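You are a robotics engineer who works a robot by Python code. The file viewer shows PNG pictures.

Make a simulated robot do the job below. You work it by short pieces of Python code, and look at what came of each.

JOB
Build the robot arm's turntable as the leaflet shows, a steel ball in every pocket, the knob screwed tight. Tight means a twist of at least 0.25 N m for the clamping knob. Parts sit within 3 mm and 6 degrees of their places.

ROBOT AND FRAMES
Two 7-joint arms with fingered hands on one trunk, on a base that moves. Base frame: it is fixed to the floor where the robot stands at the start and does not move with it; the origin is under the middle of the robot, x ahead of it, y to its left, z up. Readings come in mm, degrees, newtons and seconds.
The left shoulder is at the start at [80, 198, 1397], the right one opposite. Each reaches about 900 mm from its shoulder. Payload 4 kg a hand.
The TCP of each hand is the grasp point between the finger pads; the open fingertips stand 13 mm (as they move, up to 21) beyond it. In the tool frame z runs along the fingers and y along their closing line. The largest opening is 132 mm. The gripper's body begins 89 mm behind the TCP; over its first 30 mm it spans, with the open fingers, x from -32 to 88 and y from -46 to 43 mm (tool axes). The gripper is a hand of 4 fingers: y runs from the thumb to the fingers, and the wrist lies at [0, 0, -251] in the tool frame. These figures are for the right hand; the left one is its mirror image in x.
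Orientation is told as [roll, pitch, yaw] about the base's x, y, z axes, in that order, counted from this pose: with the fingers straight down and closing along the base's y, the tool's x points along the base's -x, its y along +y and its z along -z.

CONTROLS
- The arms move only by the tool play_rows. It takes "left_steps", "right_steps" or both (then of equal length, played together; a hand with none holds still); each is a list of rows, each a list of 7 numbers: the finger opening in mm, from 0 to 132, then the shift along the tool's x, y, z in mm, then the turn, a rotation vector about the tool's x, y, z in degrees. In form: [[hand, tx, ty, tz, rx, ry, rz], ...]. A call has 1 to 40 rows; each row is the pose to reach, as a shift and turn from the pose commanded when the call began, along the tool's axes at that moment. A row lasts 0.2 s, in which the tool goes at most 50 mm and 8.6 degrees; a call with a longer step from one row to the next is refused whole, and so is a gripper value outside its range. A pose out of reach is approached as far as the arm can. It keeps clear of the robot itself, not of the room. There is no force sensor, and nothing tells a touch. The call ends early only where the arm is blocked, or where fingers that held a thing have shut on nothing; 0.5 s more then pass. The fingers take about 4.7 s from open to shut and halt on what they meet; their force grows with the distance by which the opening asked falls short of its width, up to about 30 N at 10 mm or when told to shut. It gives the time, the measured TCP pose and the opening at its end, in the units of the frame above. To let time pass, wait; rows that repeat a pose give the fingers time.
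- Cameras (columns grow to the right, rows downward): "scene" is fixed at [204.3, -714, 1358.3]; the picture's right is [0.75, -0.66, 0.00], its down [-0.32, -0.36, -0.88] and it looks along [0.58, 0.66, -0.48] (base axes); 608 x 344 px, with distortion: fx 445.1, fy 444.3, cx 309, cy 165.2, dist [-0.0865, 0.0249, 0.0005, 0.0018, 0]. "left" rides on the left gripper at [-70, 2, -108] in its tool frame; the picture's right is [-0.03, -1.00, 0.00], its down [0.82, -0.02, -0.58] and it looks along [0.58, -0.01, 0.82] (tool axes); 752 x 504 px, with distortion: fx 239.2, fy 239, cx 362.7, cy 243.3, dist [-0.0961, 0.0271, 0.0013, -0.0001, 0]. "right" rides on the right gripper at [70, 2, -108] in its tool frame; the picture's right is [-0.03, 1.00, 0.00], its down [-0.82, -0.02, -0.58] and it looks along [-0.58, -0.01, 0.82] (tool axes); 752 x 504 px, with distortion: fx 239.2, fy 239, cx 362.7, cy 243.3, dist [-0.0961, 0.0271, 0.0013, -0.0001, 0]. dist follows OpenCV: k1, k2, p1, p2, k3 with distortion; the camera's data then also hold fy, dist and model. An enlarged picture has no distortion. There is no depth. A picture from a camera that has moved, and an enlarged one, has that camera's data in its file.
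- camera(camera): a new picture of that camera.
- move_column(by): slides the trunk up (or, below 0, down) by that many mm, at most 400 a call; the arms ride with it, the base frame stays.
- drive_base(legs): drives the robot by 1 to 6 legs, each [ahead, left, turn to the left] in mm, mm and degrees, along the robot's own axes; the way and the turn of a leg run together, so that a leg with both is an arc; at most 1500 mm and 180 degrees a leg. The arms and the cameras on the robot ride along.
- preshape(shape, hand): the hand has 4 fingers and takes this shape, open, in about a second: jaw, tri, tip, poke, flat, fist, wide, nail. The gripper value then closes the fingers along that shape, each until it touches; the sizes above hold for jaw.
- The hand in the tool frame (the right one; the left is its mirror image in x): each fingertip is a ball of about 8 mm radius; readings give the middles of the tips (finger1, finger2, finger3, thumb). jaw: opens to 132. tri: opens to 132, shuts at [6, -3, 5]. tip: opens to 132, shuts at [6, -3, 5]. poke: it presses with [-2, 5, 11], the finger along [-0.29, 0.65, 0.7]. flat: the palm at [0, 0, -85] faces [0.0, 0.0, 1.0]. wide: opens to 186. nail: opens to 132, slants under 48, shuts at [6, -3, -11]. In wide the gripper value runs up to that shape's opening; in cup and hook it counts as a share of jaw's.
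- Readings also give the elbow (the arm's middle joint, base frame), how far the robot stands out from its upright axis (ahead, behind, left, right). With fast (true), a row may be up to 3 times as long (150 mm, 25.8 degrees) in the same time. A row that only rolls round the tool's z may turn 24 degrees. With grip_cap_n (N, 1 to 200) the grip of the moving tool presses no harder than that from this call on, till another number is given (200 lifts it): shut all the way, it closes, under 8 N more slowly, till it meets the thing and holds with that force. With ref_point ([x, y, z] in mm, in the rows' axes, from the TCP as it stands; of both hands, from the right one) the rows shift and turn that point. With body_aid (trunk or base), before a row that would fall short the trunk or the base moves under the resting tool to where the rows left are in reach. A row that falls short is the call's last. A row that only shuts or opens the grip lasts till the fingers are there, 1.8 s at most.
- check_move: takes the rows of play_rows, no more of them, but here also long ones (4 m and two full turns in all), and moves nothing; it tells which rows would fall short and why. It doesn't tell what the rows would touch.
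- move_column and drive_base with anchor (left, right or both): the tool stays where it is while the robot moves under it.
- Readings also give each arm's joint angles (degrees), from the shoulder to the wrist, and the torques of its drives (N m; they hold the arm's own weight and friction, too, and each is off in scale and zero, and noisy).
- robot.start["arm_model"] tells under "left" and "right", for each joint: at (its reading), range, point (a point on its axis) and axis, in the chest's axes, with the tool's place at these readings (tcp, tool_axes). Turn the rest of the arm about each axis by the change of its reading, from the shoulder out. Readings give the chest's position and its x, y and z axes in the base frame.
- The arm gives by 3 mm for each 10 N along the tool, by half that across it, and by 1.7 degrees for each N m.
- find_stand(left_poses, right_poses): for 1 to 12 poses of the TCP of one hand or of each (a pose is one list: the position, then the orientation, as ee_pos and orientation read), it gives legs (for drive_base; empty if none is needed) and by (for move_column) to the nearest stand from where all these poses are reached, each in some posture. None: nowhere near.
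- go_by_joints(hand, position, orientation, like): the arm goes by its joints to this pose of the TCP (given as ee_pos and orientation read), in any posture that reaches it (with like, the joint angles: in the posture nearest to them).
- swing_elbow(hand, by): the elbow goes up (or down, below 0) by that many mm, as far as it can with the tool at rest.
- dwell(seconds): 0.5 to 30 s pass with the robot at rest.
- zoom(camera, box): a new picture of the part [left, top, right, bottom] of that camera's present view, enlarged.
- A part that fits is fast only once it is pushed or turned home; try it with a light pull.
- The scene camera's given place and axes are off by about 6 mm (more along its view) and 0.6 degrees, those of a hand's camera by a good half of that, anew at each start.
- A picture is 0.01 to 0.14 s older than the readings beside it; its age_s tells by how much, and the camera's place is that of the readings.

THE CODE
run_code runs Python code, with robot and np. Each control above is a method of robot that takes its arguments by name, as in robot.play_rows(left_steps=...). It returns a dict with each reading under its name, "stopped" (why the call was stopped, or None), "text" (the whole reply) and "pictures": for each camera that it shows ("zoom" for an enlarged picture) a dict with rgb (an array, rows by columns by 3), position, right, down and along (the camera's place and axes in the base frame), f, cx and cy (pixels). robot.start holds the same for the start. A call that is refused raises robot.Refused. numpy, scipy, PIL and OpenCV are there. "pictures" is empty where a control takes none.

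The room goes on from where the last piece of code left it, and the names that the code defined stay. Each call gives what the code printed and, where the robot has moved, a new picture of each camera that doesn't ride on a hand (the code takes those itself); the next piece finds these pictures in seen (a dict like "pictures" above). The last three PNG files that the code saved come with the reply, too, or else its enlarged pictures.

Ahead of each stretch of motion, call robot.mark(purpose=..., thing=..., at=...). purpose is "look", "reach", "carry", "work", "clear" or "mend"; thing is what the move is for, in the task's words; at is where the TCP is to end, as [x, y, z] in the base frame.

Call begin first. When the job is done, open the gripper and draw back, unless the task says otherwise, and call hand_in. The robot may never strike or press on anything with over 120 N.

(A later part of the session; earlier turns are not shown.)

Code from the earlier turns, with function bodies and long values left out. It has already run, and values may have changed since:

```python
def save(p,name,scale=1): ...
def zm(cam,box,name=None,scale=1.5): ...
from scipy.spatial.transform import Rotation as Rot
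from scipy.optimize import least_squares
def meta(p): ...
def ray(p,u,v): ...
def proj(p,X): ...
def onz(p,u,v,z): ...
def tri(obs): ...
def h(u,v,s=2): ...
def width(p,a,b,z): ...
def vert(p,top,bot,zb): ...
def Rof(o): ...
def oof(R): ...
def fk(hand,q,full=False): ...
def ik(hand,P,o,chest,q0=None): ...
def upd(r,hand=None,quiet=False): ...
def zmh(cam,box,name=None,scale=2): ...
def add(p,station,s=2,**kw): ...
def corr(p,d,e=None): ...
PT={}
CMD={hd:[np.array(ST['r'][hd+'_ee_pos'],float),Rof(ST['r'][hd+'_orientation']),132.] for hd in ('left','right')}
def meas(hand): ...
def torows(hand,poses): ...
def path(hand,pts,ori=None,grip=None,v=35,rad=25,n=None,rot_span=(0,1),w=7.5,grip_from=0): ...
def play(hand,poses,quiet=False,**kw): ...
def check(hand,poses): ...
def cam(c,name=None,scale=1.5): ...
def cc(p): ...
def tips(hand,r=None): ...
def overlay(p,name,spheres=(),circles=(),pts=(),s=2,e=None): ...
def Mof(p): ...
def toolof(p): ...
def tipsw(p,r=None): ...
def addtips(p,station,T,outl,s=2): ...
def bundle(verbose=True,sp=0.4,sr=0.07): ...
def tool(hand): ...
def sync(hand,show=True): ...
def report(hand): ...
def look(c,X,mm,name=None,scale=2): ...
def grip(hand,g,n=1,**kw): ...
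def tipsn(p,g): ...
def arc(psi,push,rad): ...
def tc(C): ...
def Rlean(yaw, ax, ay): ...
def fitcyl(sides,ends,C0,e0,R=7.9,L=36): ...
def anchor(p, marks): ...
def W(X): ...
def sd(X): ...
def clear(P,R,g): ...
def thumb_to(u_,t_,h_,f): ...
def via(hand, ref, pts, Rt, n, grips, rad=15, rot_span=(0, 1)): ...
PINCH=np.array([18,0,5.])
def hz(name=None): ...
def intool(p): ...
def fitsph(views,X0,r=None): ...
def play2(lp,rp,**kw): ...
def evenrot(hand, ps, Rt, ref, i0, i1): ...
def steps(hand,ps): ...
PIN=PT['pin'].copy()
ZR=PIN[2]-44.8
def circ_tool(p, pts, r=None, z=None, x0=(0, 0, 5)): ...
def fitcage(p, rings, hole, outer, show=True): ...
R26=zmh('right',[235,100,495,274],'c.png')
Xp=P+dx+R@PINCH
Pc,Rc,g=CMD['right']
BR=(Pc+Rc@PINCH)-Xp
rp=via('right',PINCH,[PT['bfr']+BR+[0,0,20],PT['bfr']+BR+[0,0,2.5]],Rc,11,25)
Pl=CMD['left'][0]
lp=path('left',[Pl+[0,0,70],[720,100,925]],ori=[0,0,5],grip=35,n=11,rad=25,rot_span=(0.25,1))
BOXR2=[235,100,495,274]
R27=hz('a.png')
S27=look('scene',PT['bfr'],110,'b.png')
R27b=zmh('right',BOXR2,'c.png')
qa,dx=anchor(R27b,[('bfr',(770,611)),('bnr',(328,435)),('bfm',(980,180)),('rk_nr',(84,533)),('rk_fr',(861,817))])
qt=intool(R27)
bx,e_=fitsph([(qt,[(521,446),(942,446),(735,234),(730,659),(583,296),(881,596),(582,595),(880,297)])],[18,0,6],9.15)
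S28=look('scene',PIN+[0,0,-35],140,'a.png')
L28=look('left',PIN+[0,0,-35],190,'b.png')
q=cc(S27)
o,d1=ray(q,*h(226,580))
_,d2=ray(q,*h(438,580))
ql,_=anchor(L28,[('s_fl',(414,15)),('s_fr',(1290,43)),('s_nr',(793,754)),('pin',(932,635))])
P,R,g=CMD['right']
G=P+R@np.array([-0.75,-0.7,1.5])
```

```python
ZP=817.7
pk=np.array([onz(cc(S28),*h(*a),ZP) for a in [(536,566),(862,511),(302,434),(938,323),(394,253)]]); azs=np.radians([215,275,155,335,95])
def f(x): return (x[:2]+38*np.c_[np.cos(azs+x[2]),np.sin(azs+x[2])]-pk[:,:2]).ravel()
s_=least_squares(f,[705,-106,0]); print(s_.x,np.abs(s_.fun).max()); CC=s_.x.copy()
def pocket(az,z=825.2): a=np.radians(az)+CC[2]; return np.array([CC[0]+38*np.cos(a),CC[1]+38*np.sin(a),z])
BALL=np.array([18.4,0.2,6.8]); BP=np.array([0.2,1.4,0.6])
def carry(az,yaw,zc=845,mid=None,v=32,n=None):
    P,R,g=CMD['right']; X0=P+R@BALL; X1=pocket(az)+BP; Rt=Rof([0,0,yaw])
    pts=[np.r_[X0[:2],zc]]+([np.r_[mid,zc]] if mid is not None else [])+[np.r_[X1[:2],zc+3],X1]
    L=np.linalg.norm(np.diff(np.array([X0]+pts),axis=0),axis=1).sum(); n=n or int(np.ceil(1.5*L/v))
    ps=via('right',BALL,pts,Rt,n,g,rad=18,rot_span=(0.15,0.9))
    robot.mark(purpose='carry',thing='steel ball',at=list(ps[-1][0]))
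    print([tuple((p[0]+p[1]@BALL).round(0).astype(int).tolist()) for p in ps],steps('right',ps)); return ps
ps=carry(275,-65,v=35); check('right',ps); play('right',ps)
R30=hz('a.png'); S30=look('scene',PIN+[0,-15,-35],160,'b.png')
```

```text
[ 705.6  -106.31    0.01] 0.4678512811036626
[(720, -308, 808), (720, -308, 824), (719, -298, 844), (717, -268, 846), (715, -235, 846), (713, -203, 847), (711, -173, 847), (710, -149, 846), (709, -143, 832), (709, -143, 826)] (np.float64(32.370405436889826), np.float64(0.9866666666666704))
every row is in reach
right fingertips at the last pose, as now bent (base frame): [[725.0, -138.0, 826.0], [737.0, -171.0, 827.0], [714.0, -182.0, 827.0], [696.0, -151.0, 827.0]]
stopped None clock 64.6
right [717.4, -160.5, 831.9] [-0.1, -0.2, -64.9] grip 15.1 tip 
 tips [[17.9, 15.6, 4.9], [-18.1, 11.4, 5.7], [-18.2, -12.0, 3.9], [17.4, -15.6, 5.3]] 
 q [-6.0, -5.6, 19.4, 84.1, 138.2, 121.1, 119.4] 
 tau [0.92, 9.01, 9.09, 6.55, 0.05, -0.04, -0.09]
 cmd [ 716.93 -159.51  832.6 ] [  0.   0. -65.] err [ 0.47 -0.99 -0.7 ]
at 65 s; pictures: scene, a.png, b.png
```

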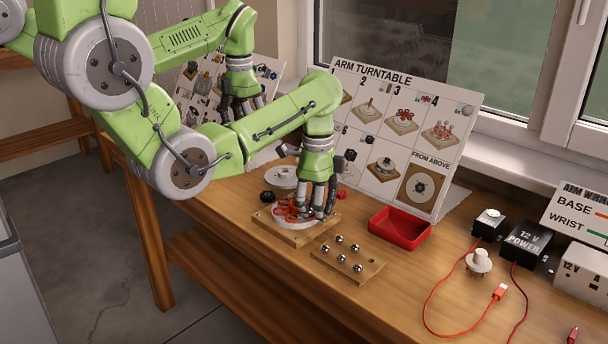

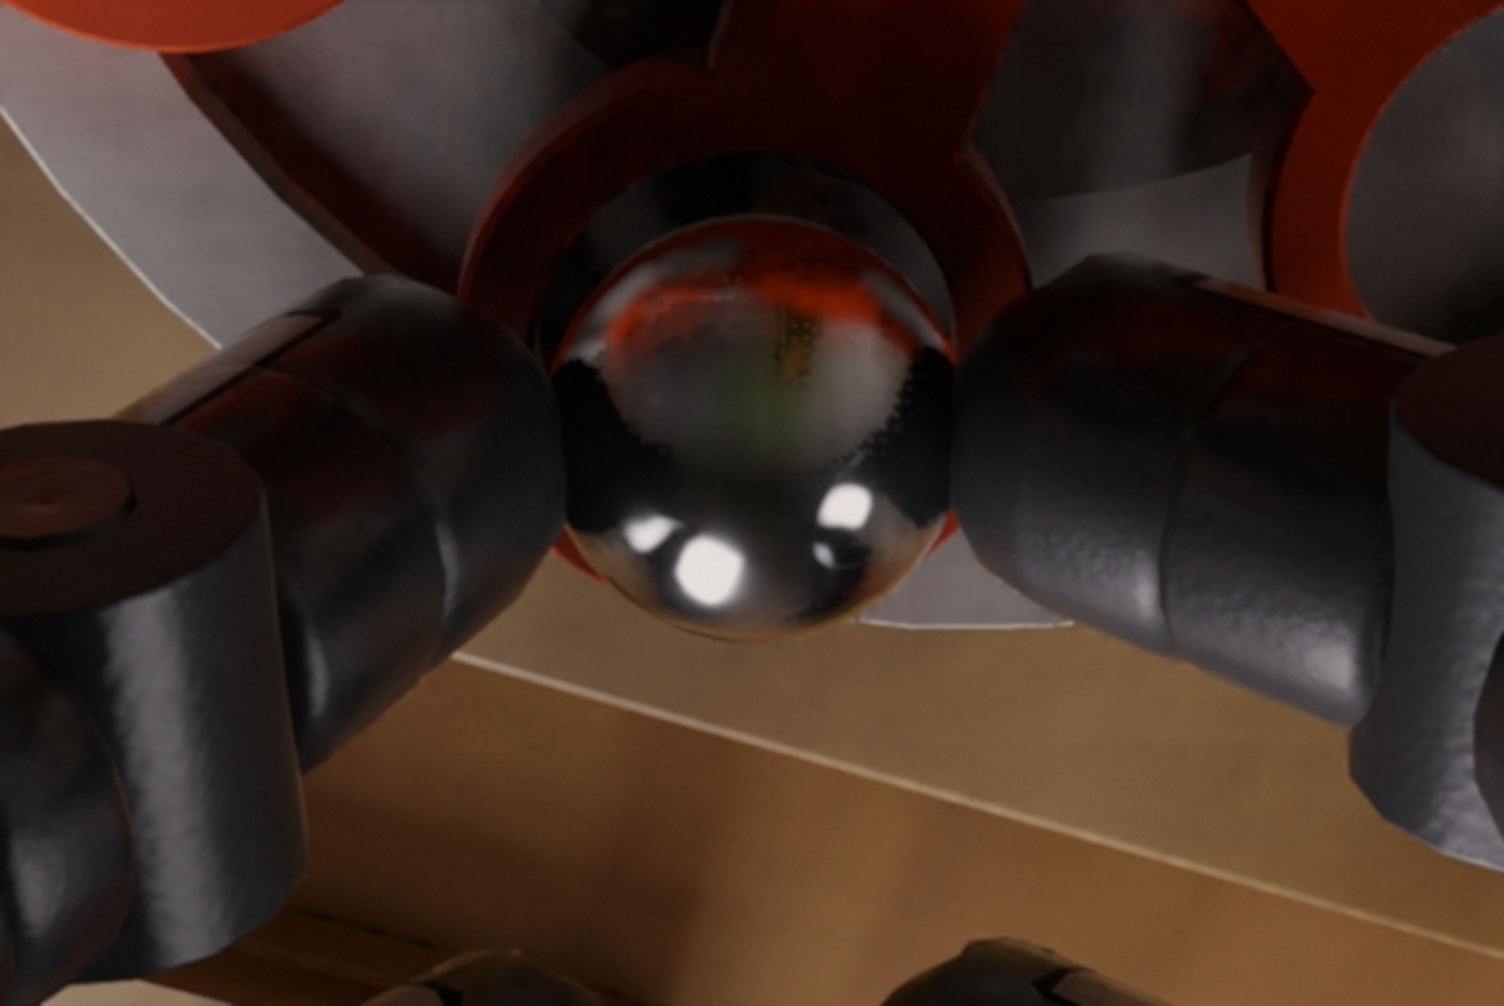

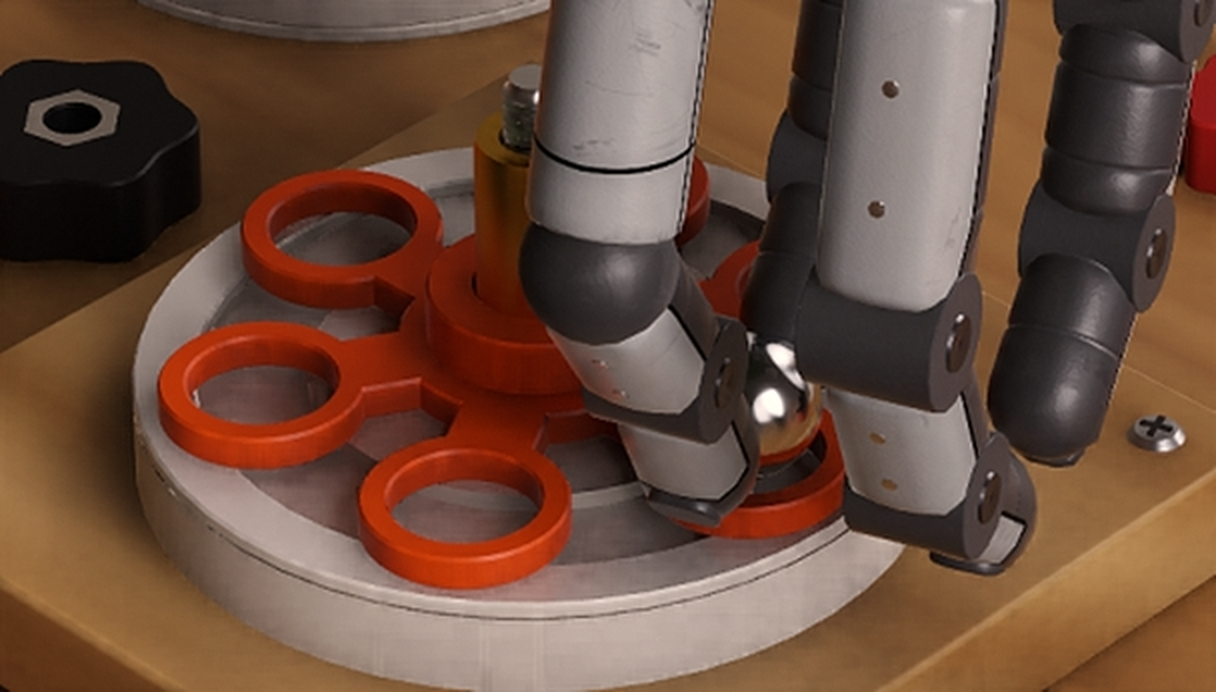

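```python
robot.mark(purpose='clear',thing='steel ball',at=list(CMD['right'][0]+[0,0,20]))
grip('right',26,quiet=True)
R31=hz('c.png')
def fetch(name,yaw,zc=848,mid=None,n=10,dz=2.4,bias=None,i0=1):
    P,R,g=CMD['right']; X0=P+R@PINCH; X1=PT[name]+[0,0,dz]+(BR if bias is None else bias); Rt=Rof([0,0,yaw])
    pts=[np.r_[X0[:2],zc]]+([np.r_[mid,zc]] if mid is not None else [])+[np.r_[X1[:2],838],X1]
    ps=via('right',PINCH,pts,Rt,n,g,rad=16); ps=evenrot('right',ps,Rt,PINCH,i0,n-2)
    robot.mark(purpose='reach',thing='steel ball',at=list(ps[-1][0]))
    print([tuple((p[0]+p[1]@PINCH).round(0).astype(int).tolist()) for p in ps],steps('right',ps)); return ps
ps=fetch('bfm',-20,n=9,bias=np.array([0.8,1.8,-0.5])); play('right',ps); report('right')
R32=zmh('right',BOXR2,'a.png'); S32=look('scene',PIN+[0,-70,-45],280,'b.png')
```

```text
[(709, -143, 833), (710, -150, 846), (711, -172, 846), (712, -199, 844), (714, -228, 841), (716, -255, 839), (716, -269, 824), (716, -269, 808), (716, -269, 802)] (np.float64(26.944559834706087), np.float64(7.500000000000009))
stopped None clock 67.9
right [734.4, -275.7, 806.9] [-0.1, 0.1, -19.9] grip 25.1 tip 
 tips [[17.8, 20.9, 6.2], [-18.0, 21.2, 5.0], [-18.4, -21.4, 4.9], [18.7, -20.9, 5.3]] 
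 q [11.5, -1.5, 20.0, 73.6, 143.0, 112.7, 61.4] 
 tau [0.87, 9.82, 9.08, 6.33, -0.11, -0.08, 0.0]
 cmd [ 733.24 -274.77  806.85] [  0.   0. -20.] err [ 1.16 -0.93  0.05]
right tool [ 733.47 -276.8   807.08] [ -0.02   0.1  -20.1 ] vs cmd [ 0.23 -2.04  0.23] [ 0.01  0.1  -0.1 ]
at 68 s; pictures: scene, c.png, a.png, b.png
```

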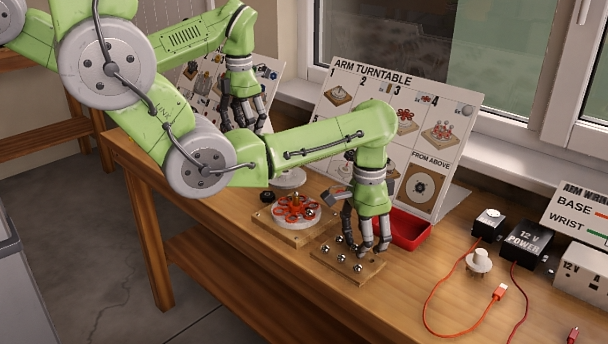

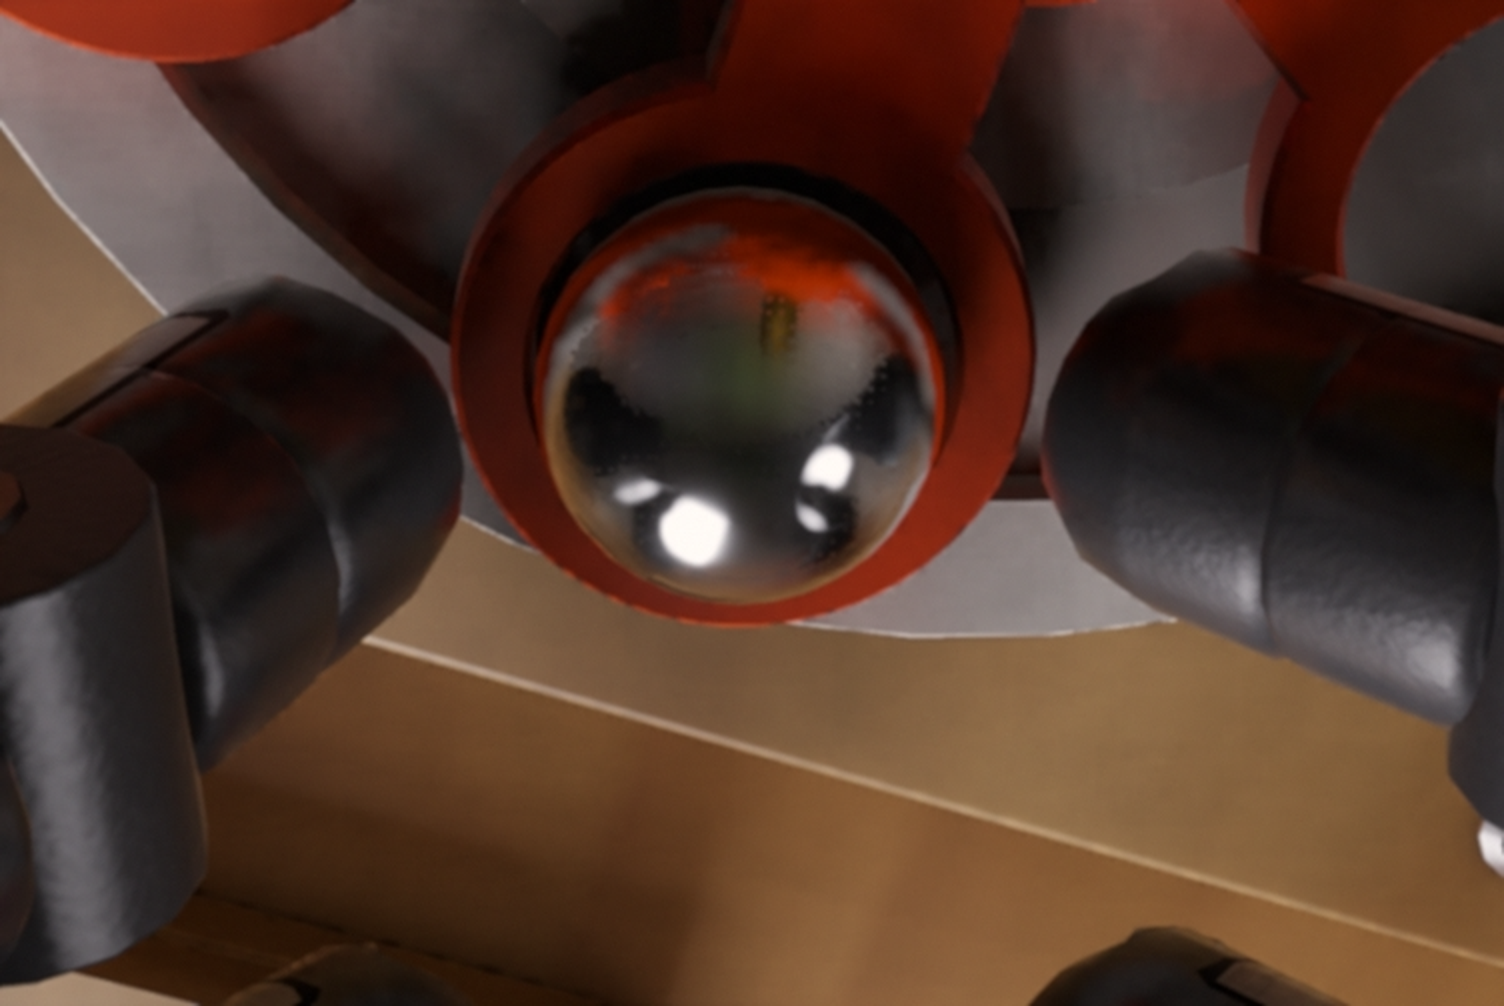

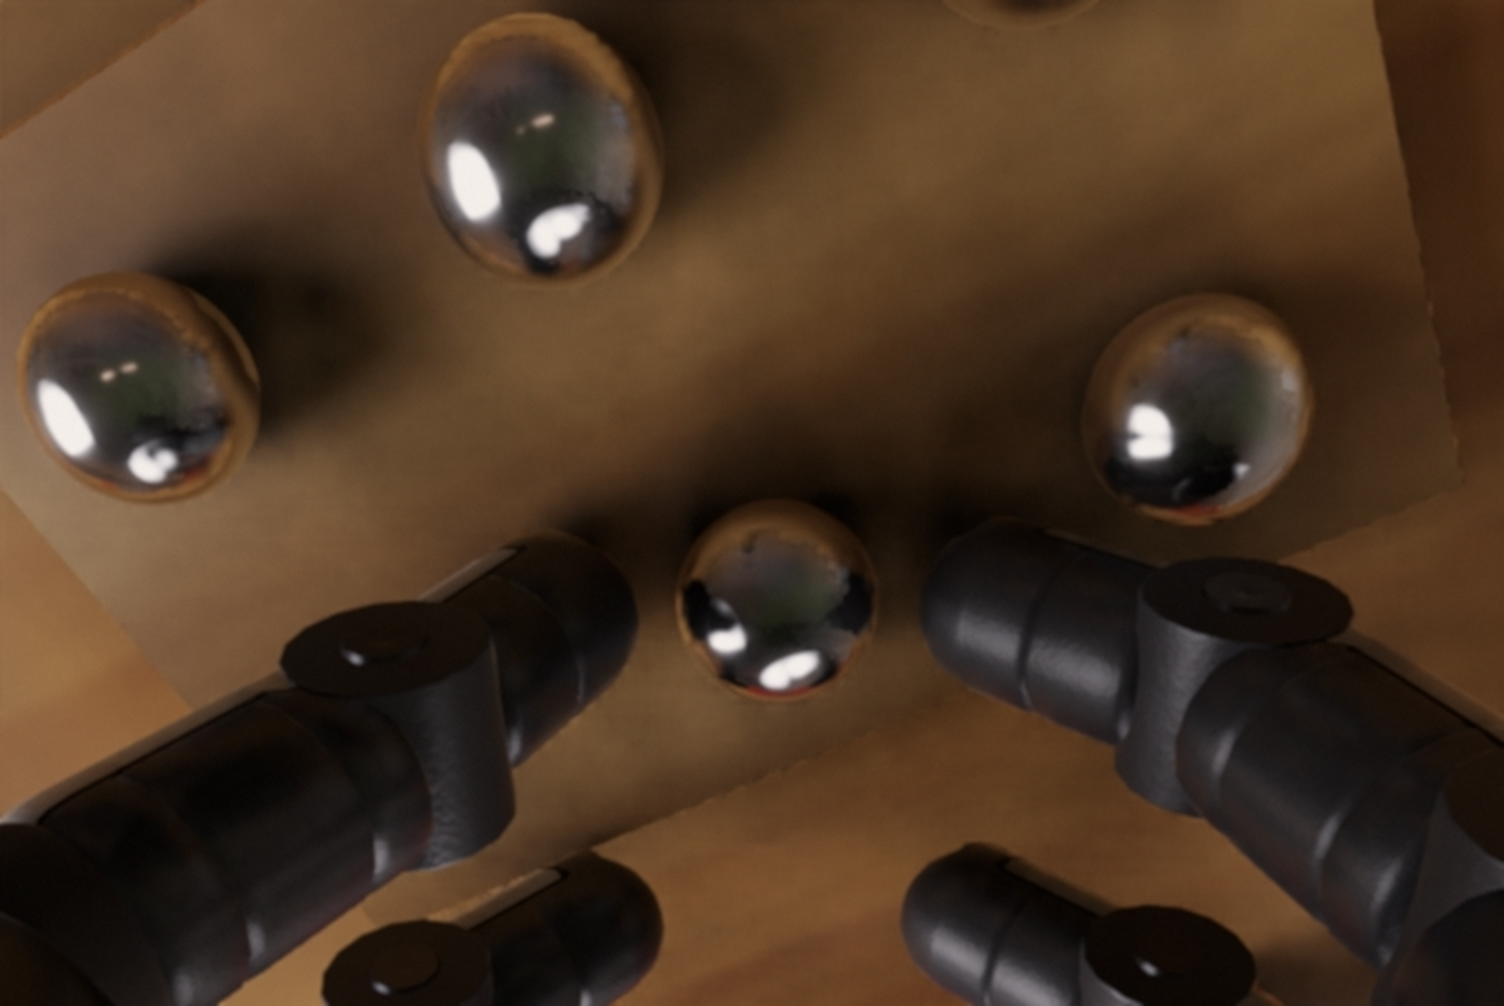

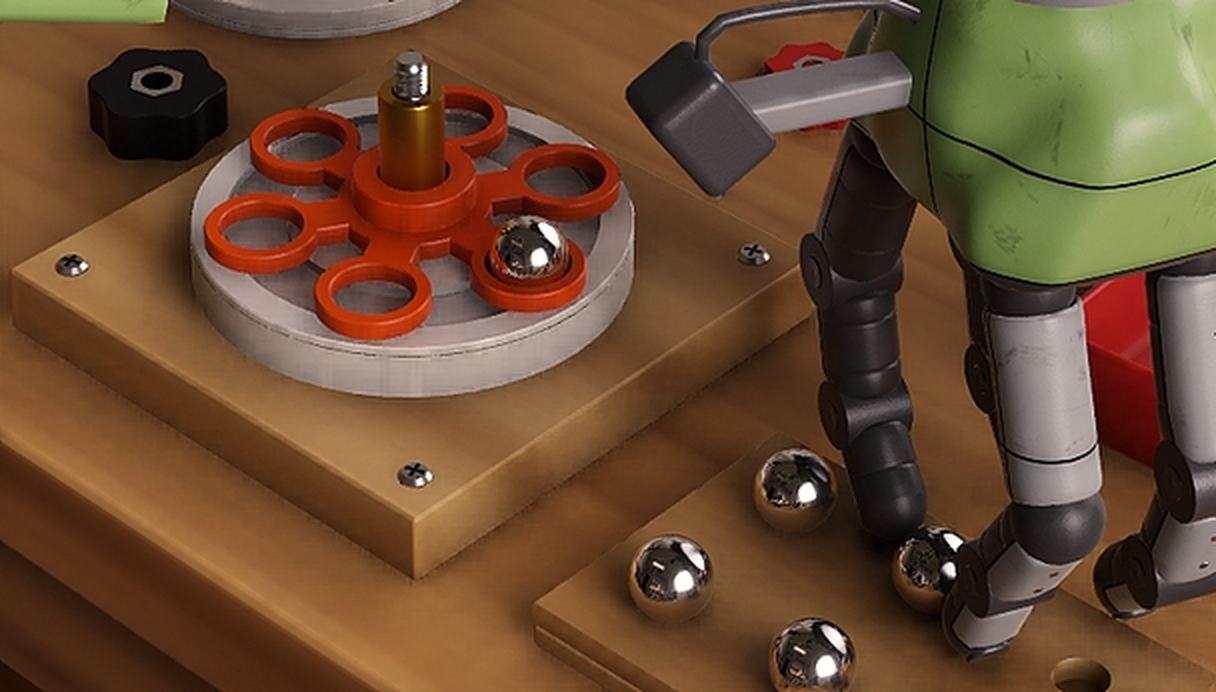

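```python
def pinch(p,name,marks):
    qa,dx=anchor(p,marks); P,R=toolof(p); b=R.T@(PT[name]-P-dx); c=b-np.array([18.05,0.2,6.4]); print('ball in tool',b,'corr',c)
    assert np.abs(c).max()<3.5
    P,R,g=CMD['right']; G=P+R@c
    r=play('right',[(G,R,g),(G,R,14)],grip_cap_n=1.5,quiet=True); t=np.array(r['right_fingertips']); gap=t[0,1]-t[3,1]-16; print('grip',r['right_grip_width'],gap,'bias',G+R@np.array([18.05,0.2,6.4])-PT[name])
    return gap>14
if pinch(R32,'bfm',[('bfm',(777,600)),('bfl',(1197,410)),('bnm',(543,150)),('bnr',(140,388)),('rk_fl',(1466,481))]):
    ps=carry(335,-20,v=35); play('right',ps)
R30=hz('a.png'); S30=look('scene',PIN+[0,-15,-35],160,'b.png')
```

```text
anchor shift [-0.72 -0.12  1.09]
ball in tool [18.39  0.2   8.25] corr [ 0.34 -0.    1.85]
grip 18.9 17.799999999999997 bias [ 0.5   2.12 -1.35]
[(716, -268, 804), (716, -268, 820), (717, -263, 841), (721, -236, 846), (726, -206, 846), (731, -176, 847), (736, -148, 847), (740, -126, 845), (740, -121, 832), (740, -121, 826)] (np.float64(30.56040915899305), np.float64(1.4744070175162832e-16))
stopped None clock 71.2
right [759.4, -128.3, 831.0] [-0.2, 0.2, -20.1] grip 17.5 tip 
 tips [[17.7, 16.5, 5.5], [-17.9, 13.1, 4.3], [-17.8, -12.6, 4.0], [18.2, -15.5, 5.6]] 
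 q [-9.9, 2.6, 19.8, 73.2, 140.2, 117.8, 80.2] 
 tau [0.67, 11.42, 9.67, 6.64, 0.04, -0.06, -0.03]
 cmd [ 757.56 -127.25  832.6 ] [  0.   0. -20.] err [ 1.84 -1.05 -1.6 ]
at 71 s; pictures: scene, a.png, b.png
```

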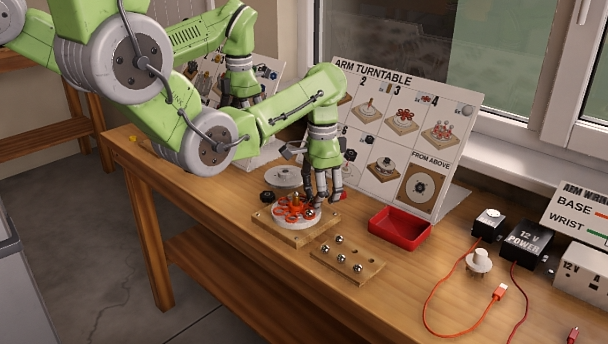

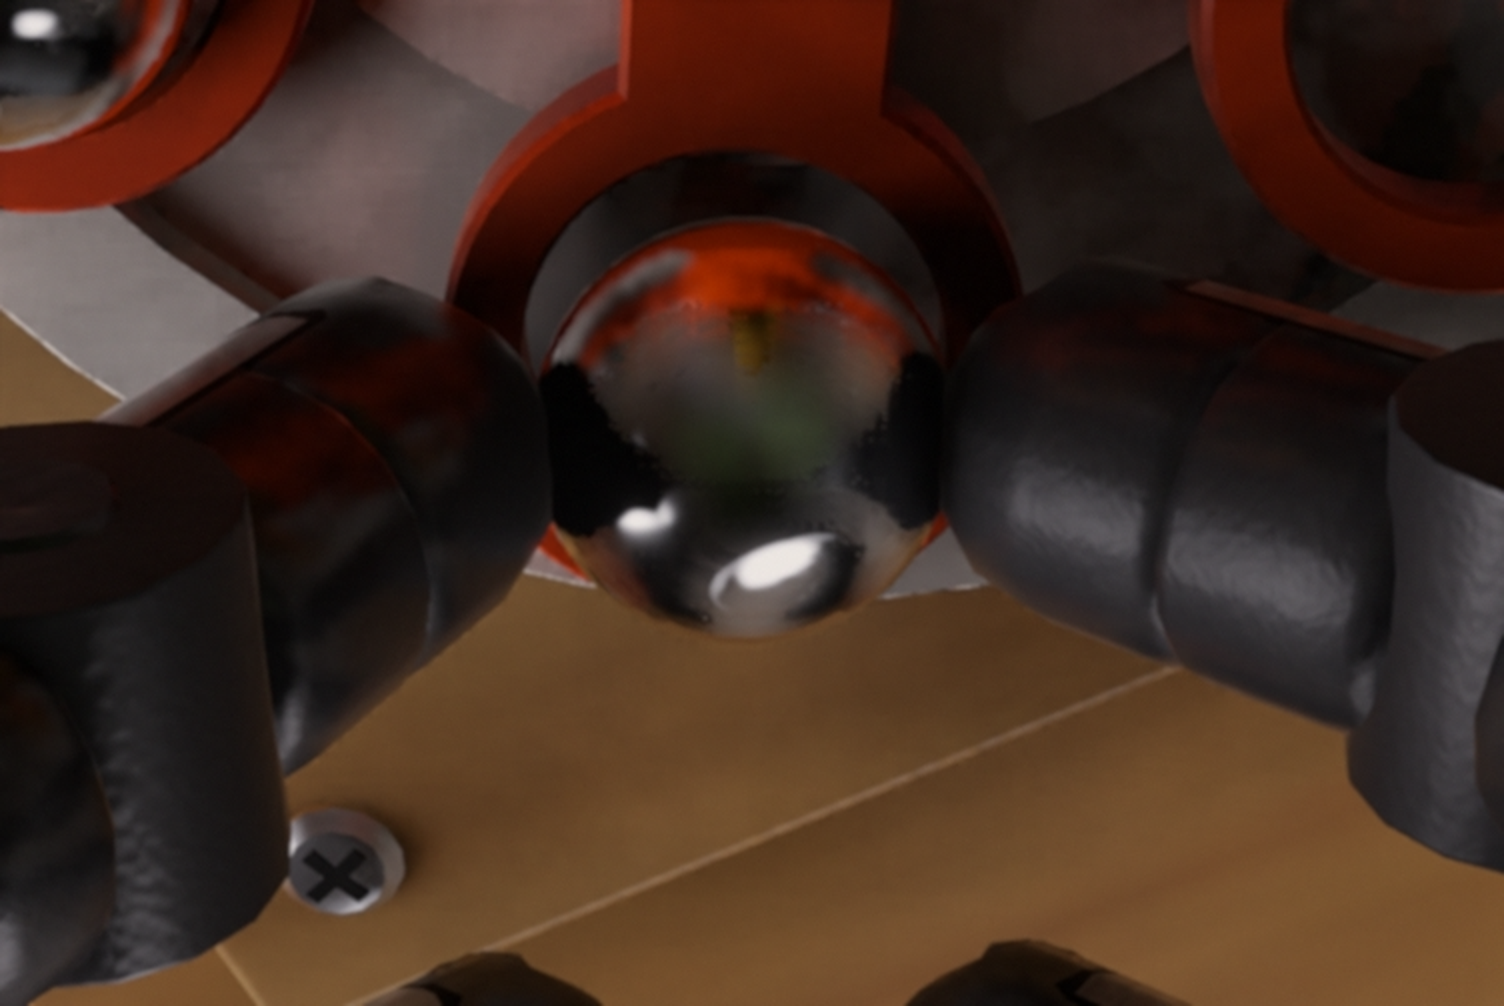

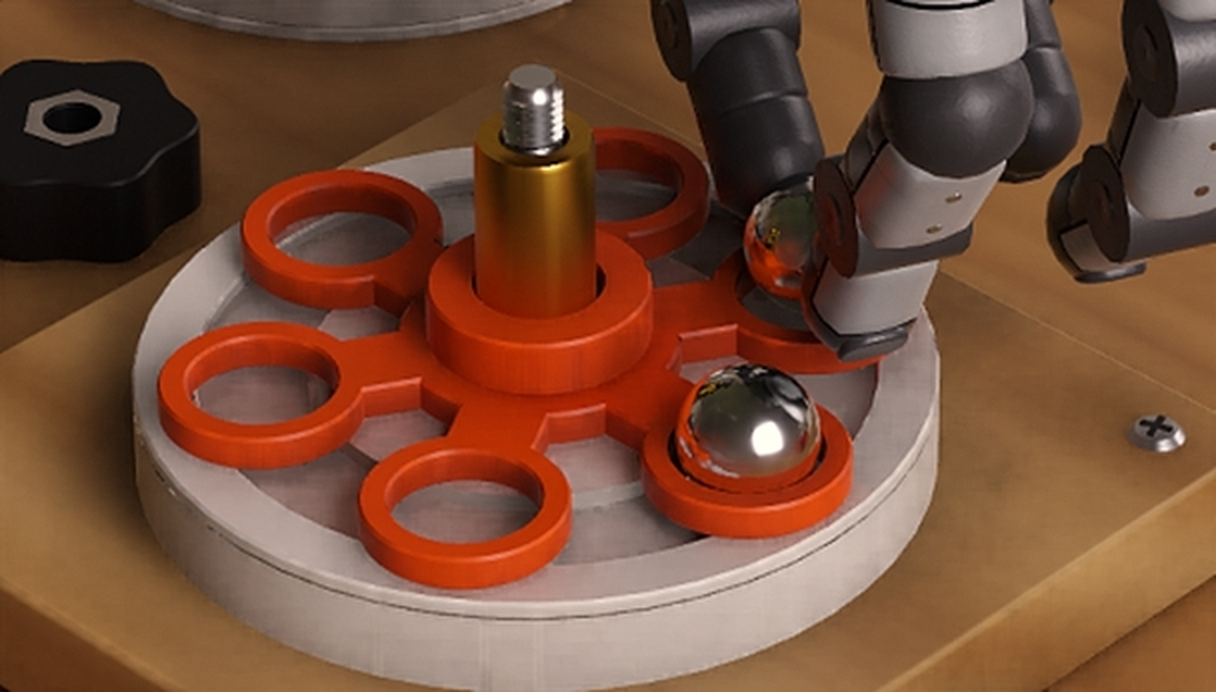

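```python
FILLED=[275]
def pathclear(ps,g,ball=False,rack=(),sub=4):
    # least clearance of the right fingers (and the held ball) from the pin, sleeve, hub and the other balls
    P0,R0_,_=CMD['right']; m={}; w=g/2+8
    for P1,R1_,_ in ps:
        rv=Rot.from_matrix(R0_.T@R1_).as_rotvec()
        for u in np.arange(1,sub+1)/sub:
            P=P0+(P1-P0)*u; R=R0_@Rot.from_rotvec(rv*u).as_matrix()
            sp=[([sx,sy*(w+a),b],r) for sx in (18,-18) for sy in (1,-1) for a,b,r in [(0,5,8),(6,-4,8),(12.6,-13,12),(19,-25,9),(25,-37,13)]]+([(BALL,9.4)] if ball else [])
            for t,r in sp:
                X=P+R@np.array(t); rr=np.linalg.norm((X-PIN)[:2])
                for nm,rad,top in (('pin',4,PIN[2]),('sleeve',7.9,ZR+35.6),('hub',15,ZP+8.3)): m[nm]=min(m.get(nm,1e9),np.hypot(max(rr-rad,0),max(X[2]-top,0))-r)
                m['base']=min(m.get('base',1e9),sd(X)-r)
                for az in FILLED: m['set']=min(m.get('set',1e9),np.linalg.norm(X-pocket(az,821))-9.4-r)
                for k in rack: m['rack']=min(m.get('rack',1e9),np.linalg.norm(X-PT[k])-9.4-r)
        P0,R0_=P1,R1_
    print({k:round(float(v),1) for k,v in m.items()}); return min(m.values())
robot.mark(purpose='clear',thing='steel ball',at=list(CMD['right'][0]+[0,0,20]))
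grip('right',26,quiet=True); FILLED.append(335); R31=hz('c.png')
ps=fetch('bfl',30,n=9,bias=np.array([0.4,1.9,-0.8]),dz=2.2)
if pathclear(ps,26,rack=['bnl','bnm','bnr'])>2: play('right',ps)
R32=zmh('right',BOXR2,'a.png'); S32=look('scene',PIN+[0,-70,-45],280,'b.png')
```

```text
[(741, -121, 833), (739, -126, 846), (734, -146, 846), (728, -170, 843), (721, -195, 841), (715, -219, 838), (712, -229, 821), (712, -229, 807), (712, -229, 801)] (np.float64(23.802473084145987), np.float64(8.33333333333334))
{'pin': 17.5, 'sleeve': 16.9, 'hub': 20.0, 'base': 7.7, 'set': 4.0, 'rack': 22.2}
stopped None clock 74.4
right [729.3, -220.3, 805.9] [-0.2, 0.2, 30.0] grip 25.7 tip 
 tips [[18.2, 21.8, 5.5], [-17.7, 21.1, 5.0], [-18.0, -21.0, 5.1], [18.5, -20.4, 4.8]] 
 q [3.3, -5.5, 23.8, 73.7, 143.0, 112.3, 19.8] 
 tau [0.8, 8.76, 8.65, 6.06, -0.09, -0.09, -0.02]
 cmd [ 728.03 -219.67  806.33] [ 0.  0. 30.] err [ 1.27 -0.63 -0.43]
at 74 s; pictures: scene, c.png, a.png, b.png
```

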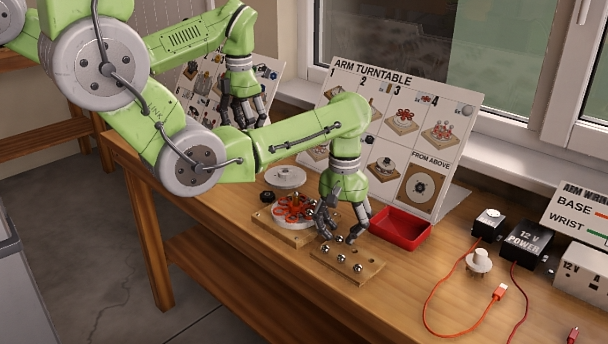

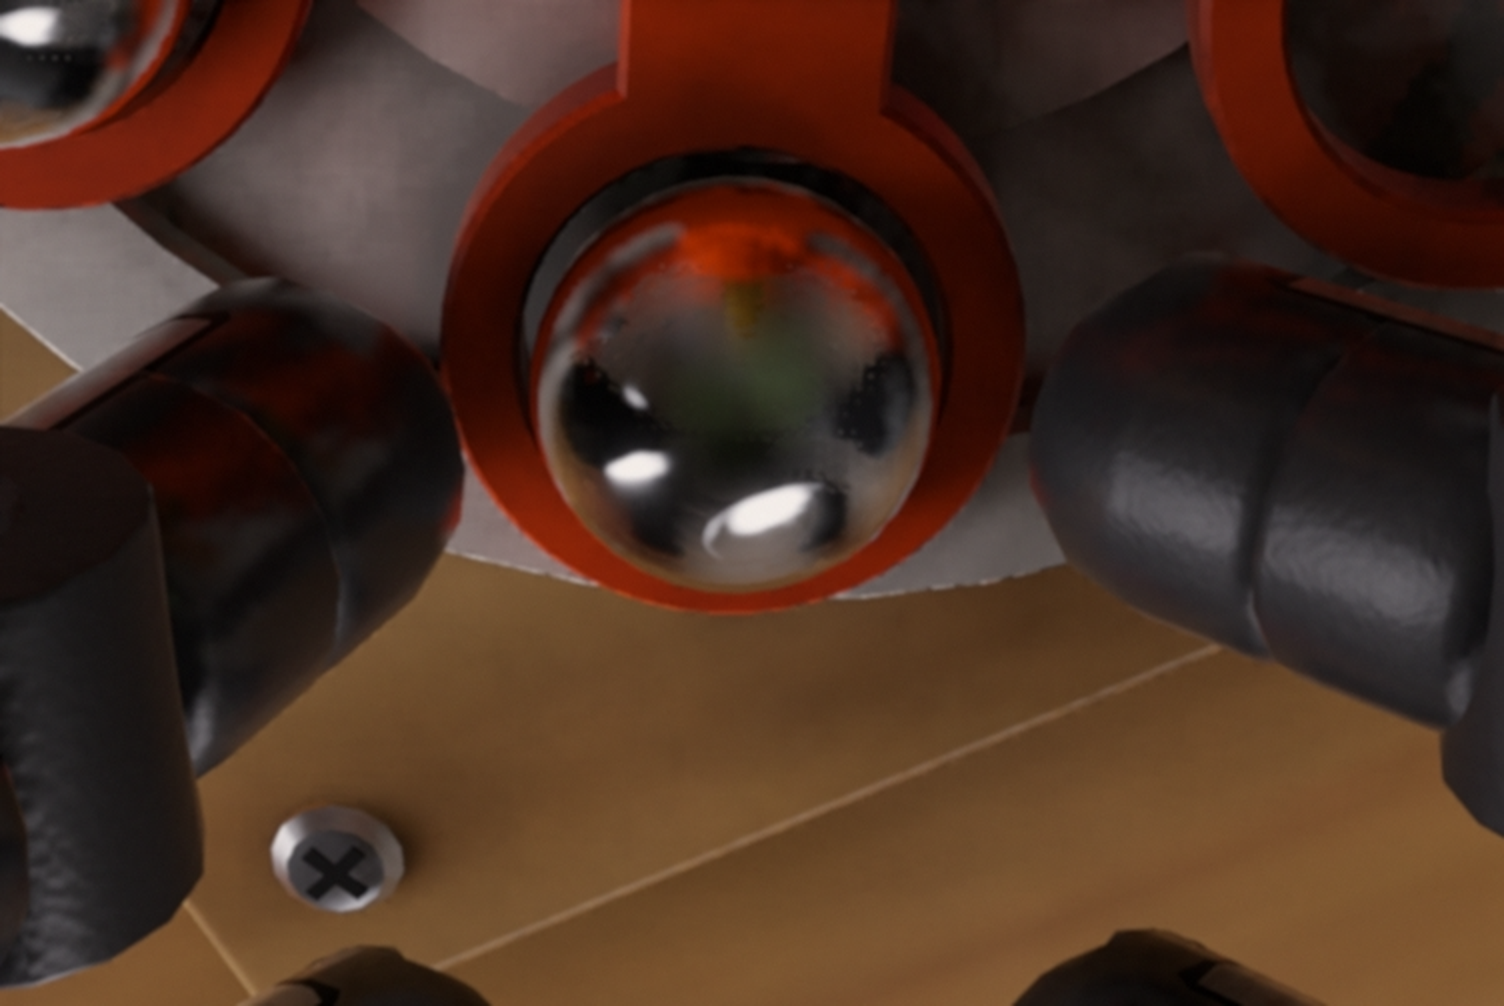

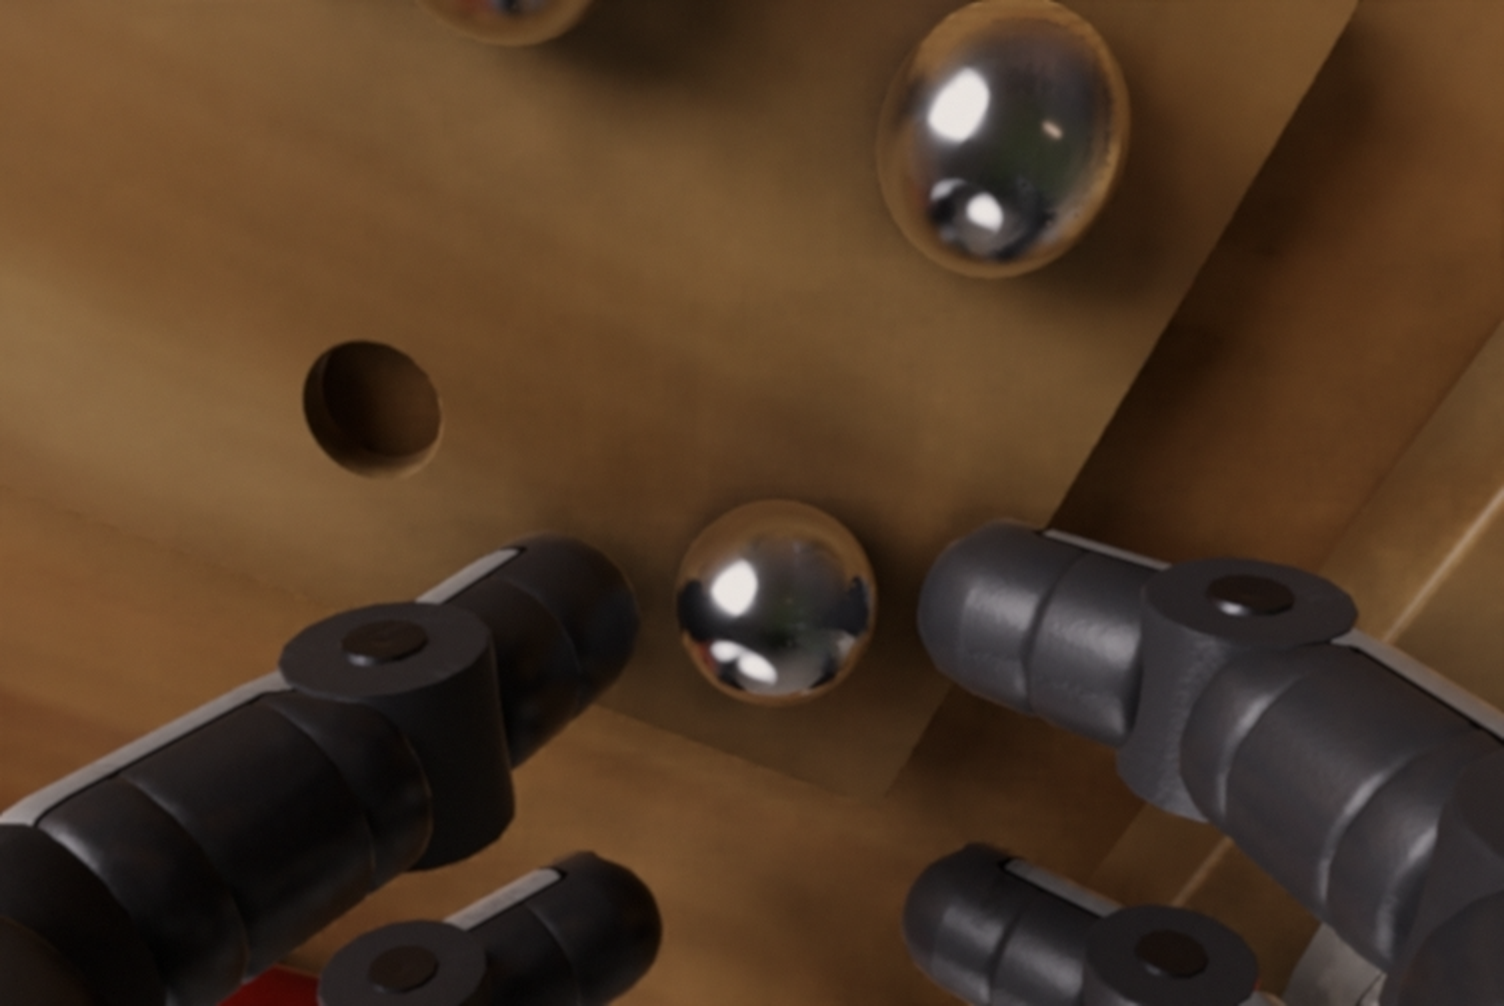

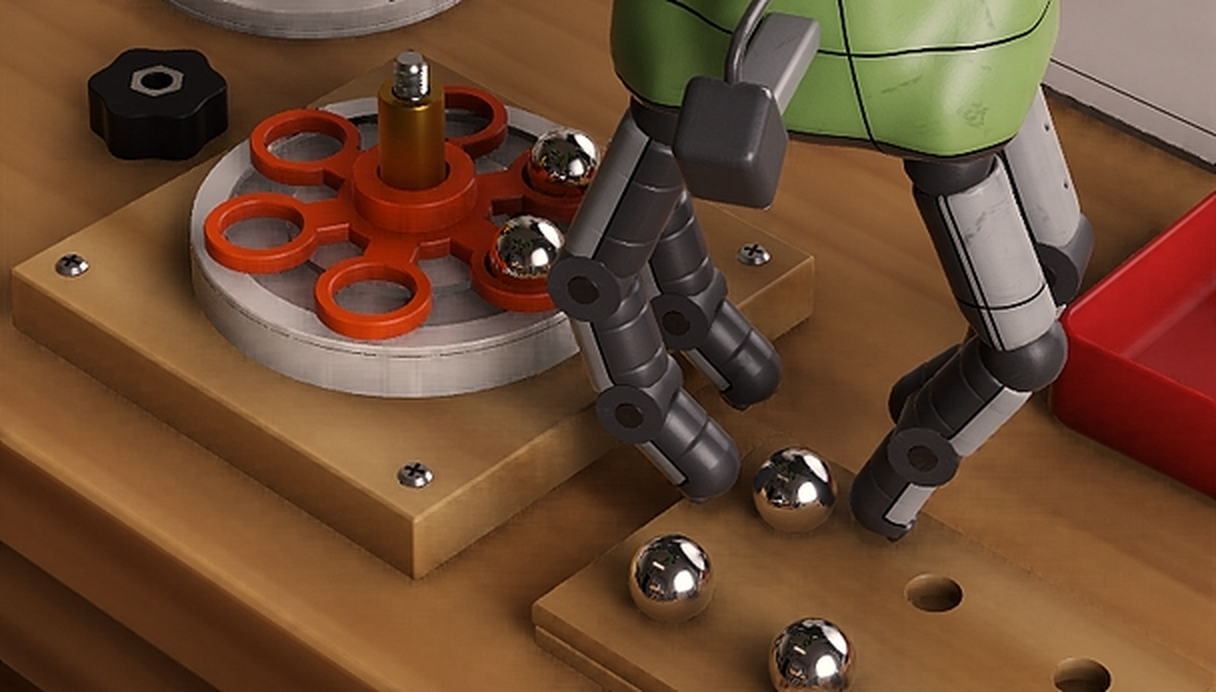

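```python
def hole(k): return np.r_[PT[k][:2],792.95]
if pinch(R32,'bfl',[('bfl',(776,602)),('bnl',(1004,139)),(hole('bfm'),(372,410)),('rk_fl',(884,801))]):
    ps=carry(35,35,zc=848,mid=[750,-125],v=35)
    if pathclear(ps,17,True,['bnl','bnm','bnr'])>1.5: play('right',ps)
R30=hz('a.png'); S30=look('scene',PIN+[0,-15,-35],160,'b.png')
```

```text
anchor shift [ 0.69  0.18 -0.02]
ball in tool [18.38  0.24  8.25] corr [0.33 0.04 1.85]
grip 17.5 17.0 bias [-0.05  1.92 -1.85]
[(712, -229, 804), (712, -229, 820), (713, -225, 843), (723, -198, 848), (734, -168, 848), (745, -138, 848), (745, -109, 849), (738, -87, 847), (737, -83, 832), (737, -83, 826)] (np.float64(32.201474852313886), np.float64(0.9866666666666637))
{'pin': 10.5, 'sleeve': 13.2, 'hub': 14.5, 'base': 3.1, 'set': 9.2, 'rack': 21.6}
stopped None clock 78.1
right [752.7, -73.8, 831.3] [-0.3, 0.2, 34.8] grip 14.3 tip 
 tips [[18.5, 16.9, 5.2], [-17.5, 12.0, 3.7], [-18.7, -12.2, 3.0], [18.2, -15.4, 5.3]] 
 q [-17.6, 2.5, 22.6, 69.5, 140.9, 116.0, 34.0] 
 tau [0.76, 11.49, 10.12, 6.53, -0.01, -0.06, -0.08]
 cmd [751.99 -72.54 832.6 ] [ 0.  0. 35.] err [ 0.71 -1.26 -1.3 ]
at 78 s; pictures: scene, a.png, b.png
```

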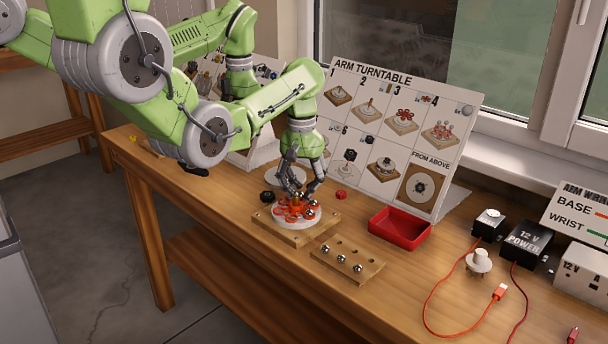

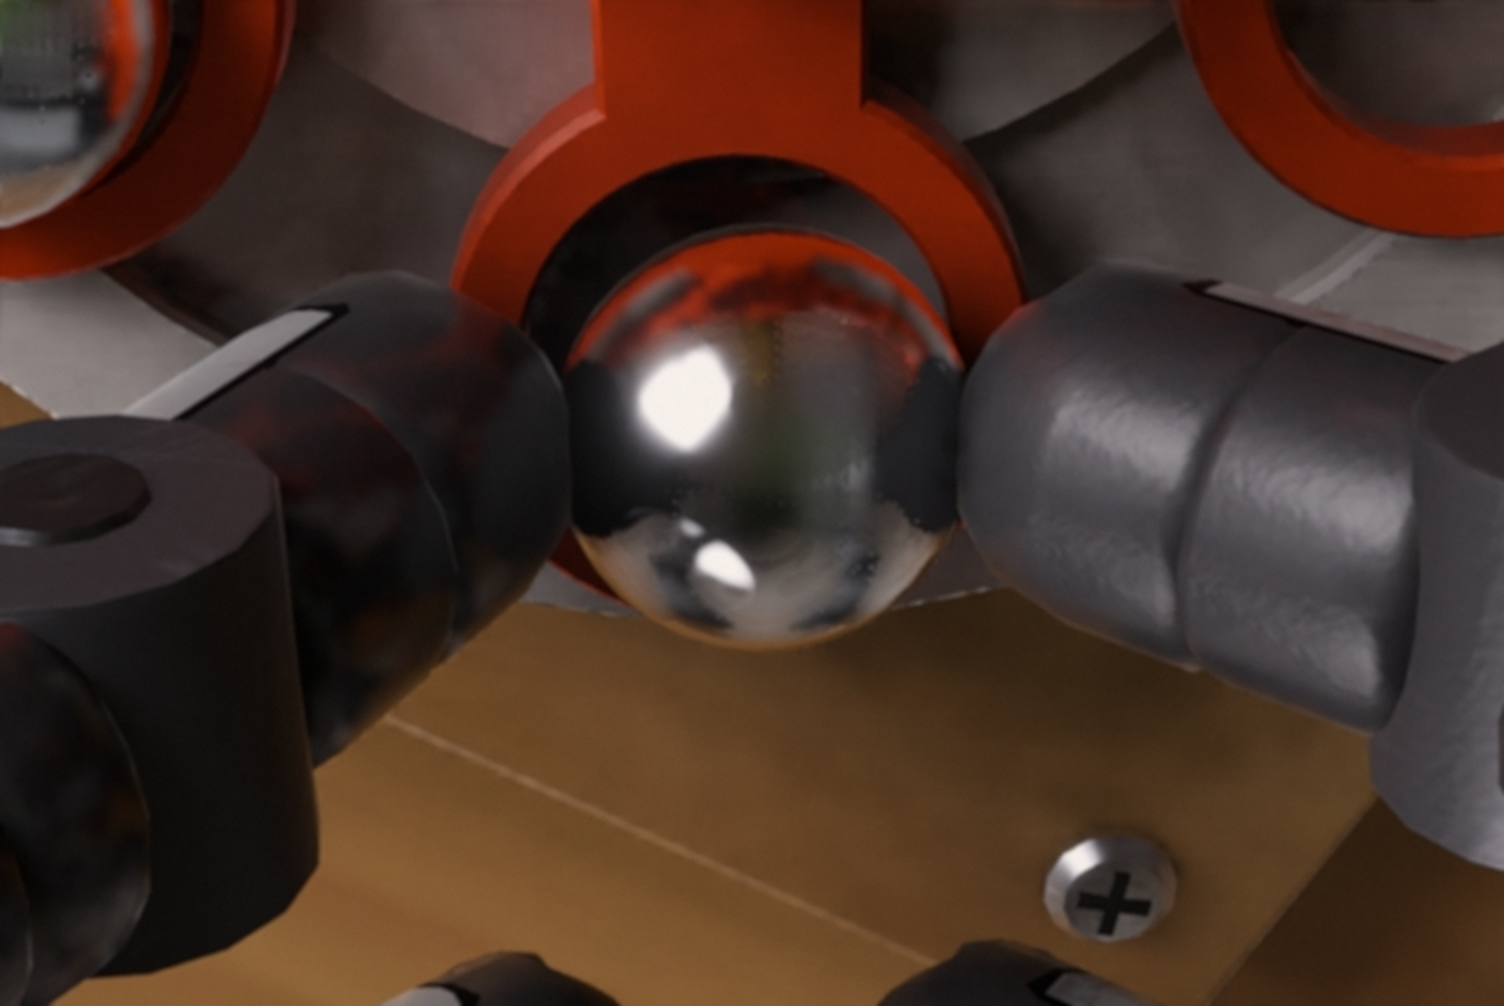

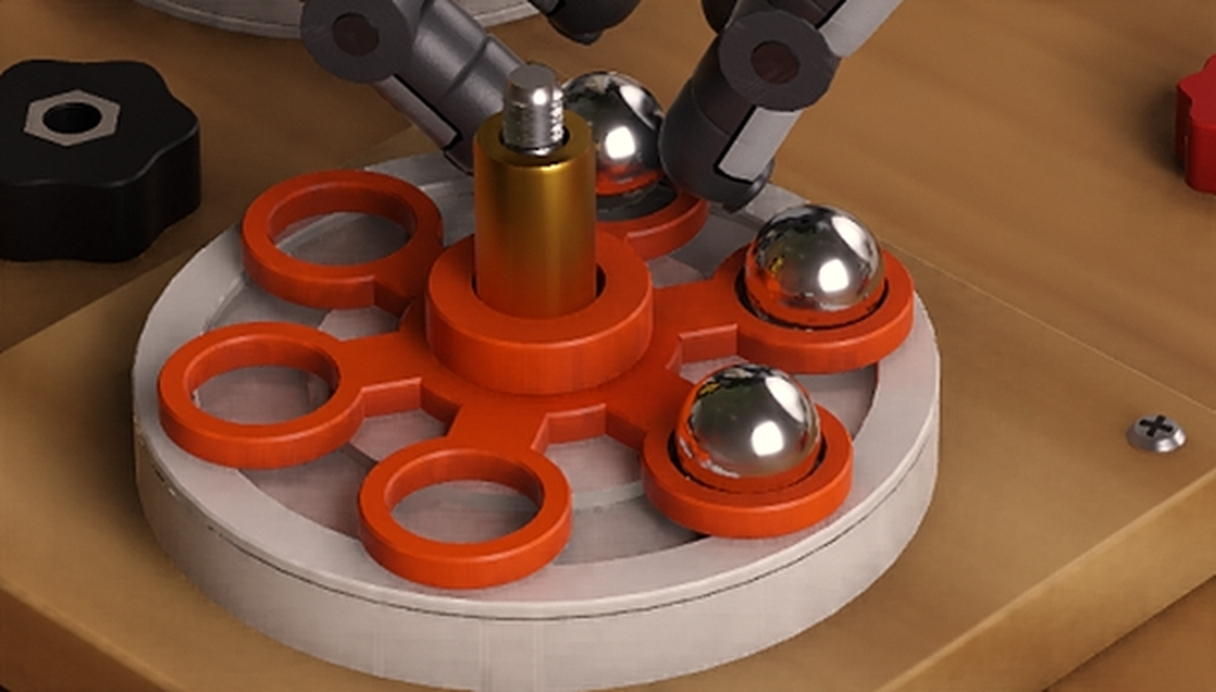

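```python
P,R,g=CMD['right']; G=P+R@np.array([0,-1.0,0.3])
play('right',[(G,R,g),(G,R,26)],quiet=True); FILLED.append(35); R31=hz('c.png')
def fetch2(name,yaw,pts,n,dz=2.0,bias=(0,1.9,-1.2),i0=1):
    P,R,g=CMD['right']; X0=P+R@PINCH; X1=PT[name]+[0,0,dz]+np.array(bias); Rt=Rof([0,0,yaw])
    ps=via('right',PINCH,pts(X0,X1),Rt,n,g,rad=18); ps=evenrot('right',ps,Rt,PINCH,i0,n-2)
    robot.mark(purpose='reach',thing='steel ball',at=list(ps[-1][0]))
    print([tuple((p[0]+p[1]@PINCH).round(0).astype(int).tolist()) for p in ps],steps('right',ps)); return ps
ps=fetch2('bnl',92,lambda a,b:[np.r_[a[:2],876],np.r_[(a[:2]+b[:2])/2,874],np.r_[b[:2],840],b],11)
if pathclear(ps,26,rack=['bnm','bnr'])>2: play('right',ps)
R32=zmh('right',BOXR2,'a.png'); S32=look('scene',PIN+[0,-70,-45],280,'b.png')
```

```text
[(738, -84, 833), (738, -84, 849), (736, -88, 871), (724, -113, 875), (711, -143, 874), (698, -172, 867), (685, -200, 855), (674, -224, 843), (670, -232, 822), (670, -232, 806), (670, -232, 801)] (np.float64(33.37358605931034), np.float64(7.125000000000021))
{'pin': 6.6, 'sleeve': 14.3, 'hub': 21.3, 'base': 7.5, 'set': 4.9, 'rack': 28.6}
stopped None clock 82.0
right [671.2, -216.5, 806.6] [0.1, 0.4, 92.0] grip 25.5 tip 
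 tips [[17.3, 21.4, 5.7], [-18.4, 20.6, 4.6], [-18.3, -20.9, 4.8], [18.0, -21.5, 5.6]] 
 q [3.0, -20.2, 32.5, 79.4, 143.2, 112.0, -41.7] 
 tau [0.24, 5.43, 7.42, 5.11, 0.04, 0.23, -0.06]
 cmd [ 669.67 -214.35  805.71] [ 0.  0. 92.] err [ 1.53 -2.15  0.89]
at 82 s; pictures: scene, c.png, a.png, b.png
```

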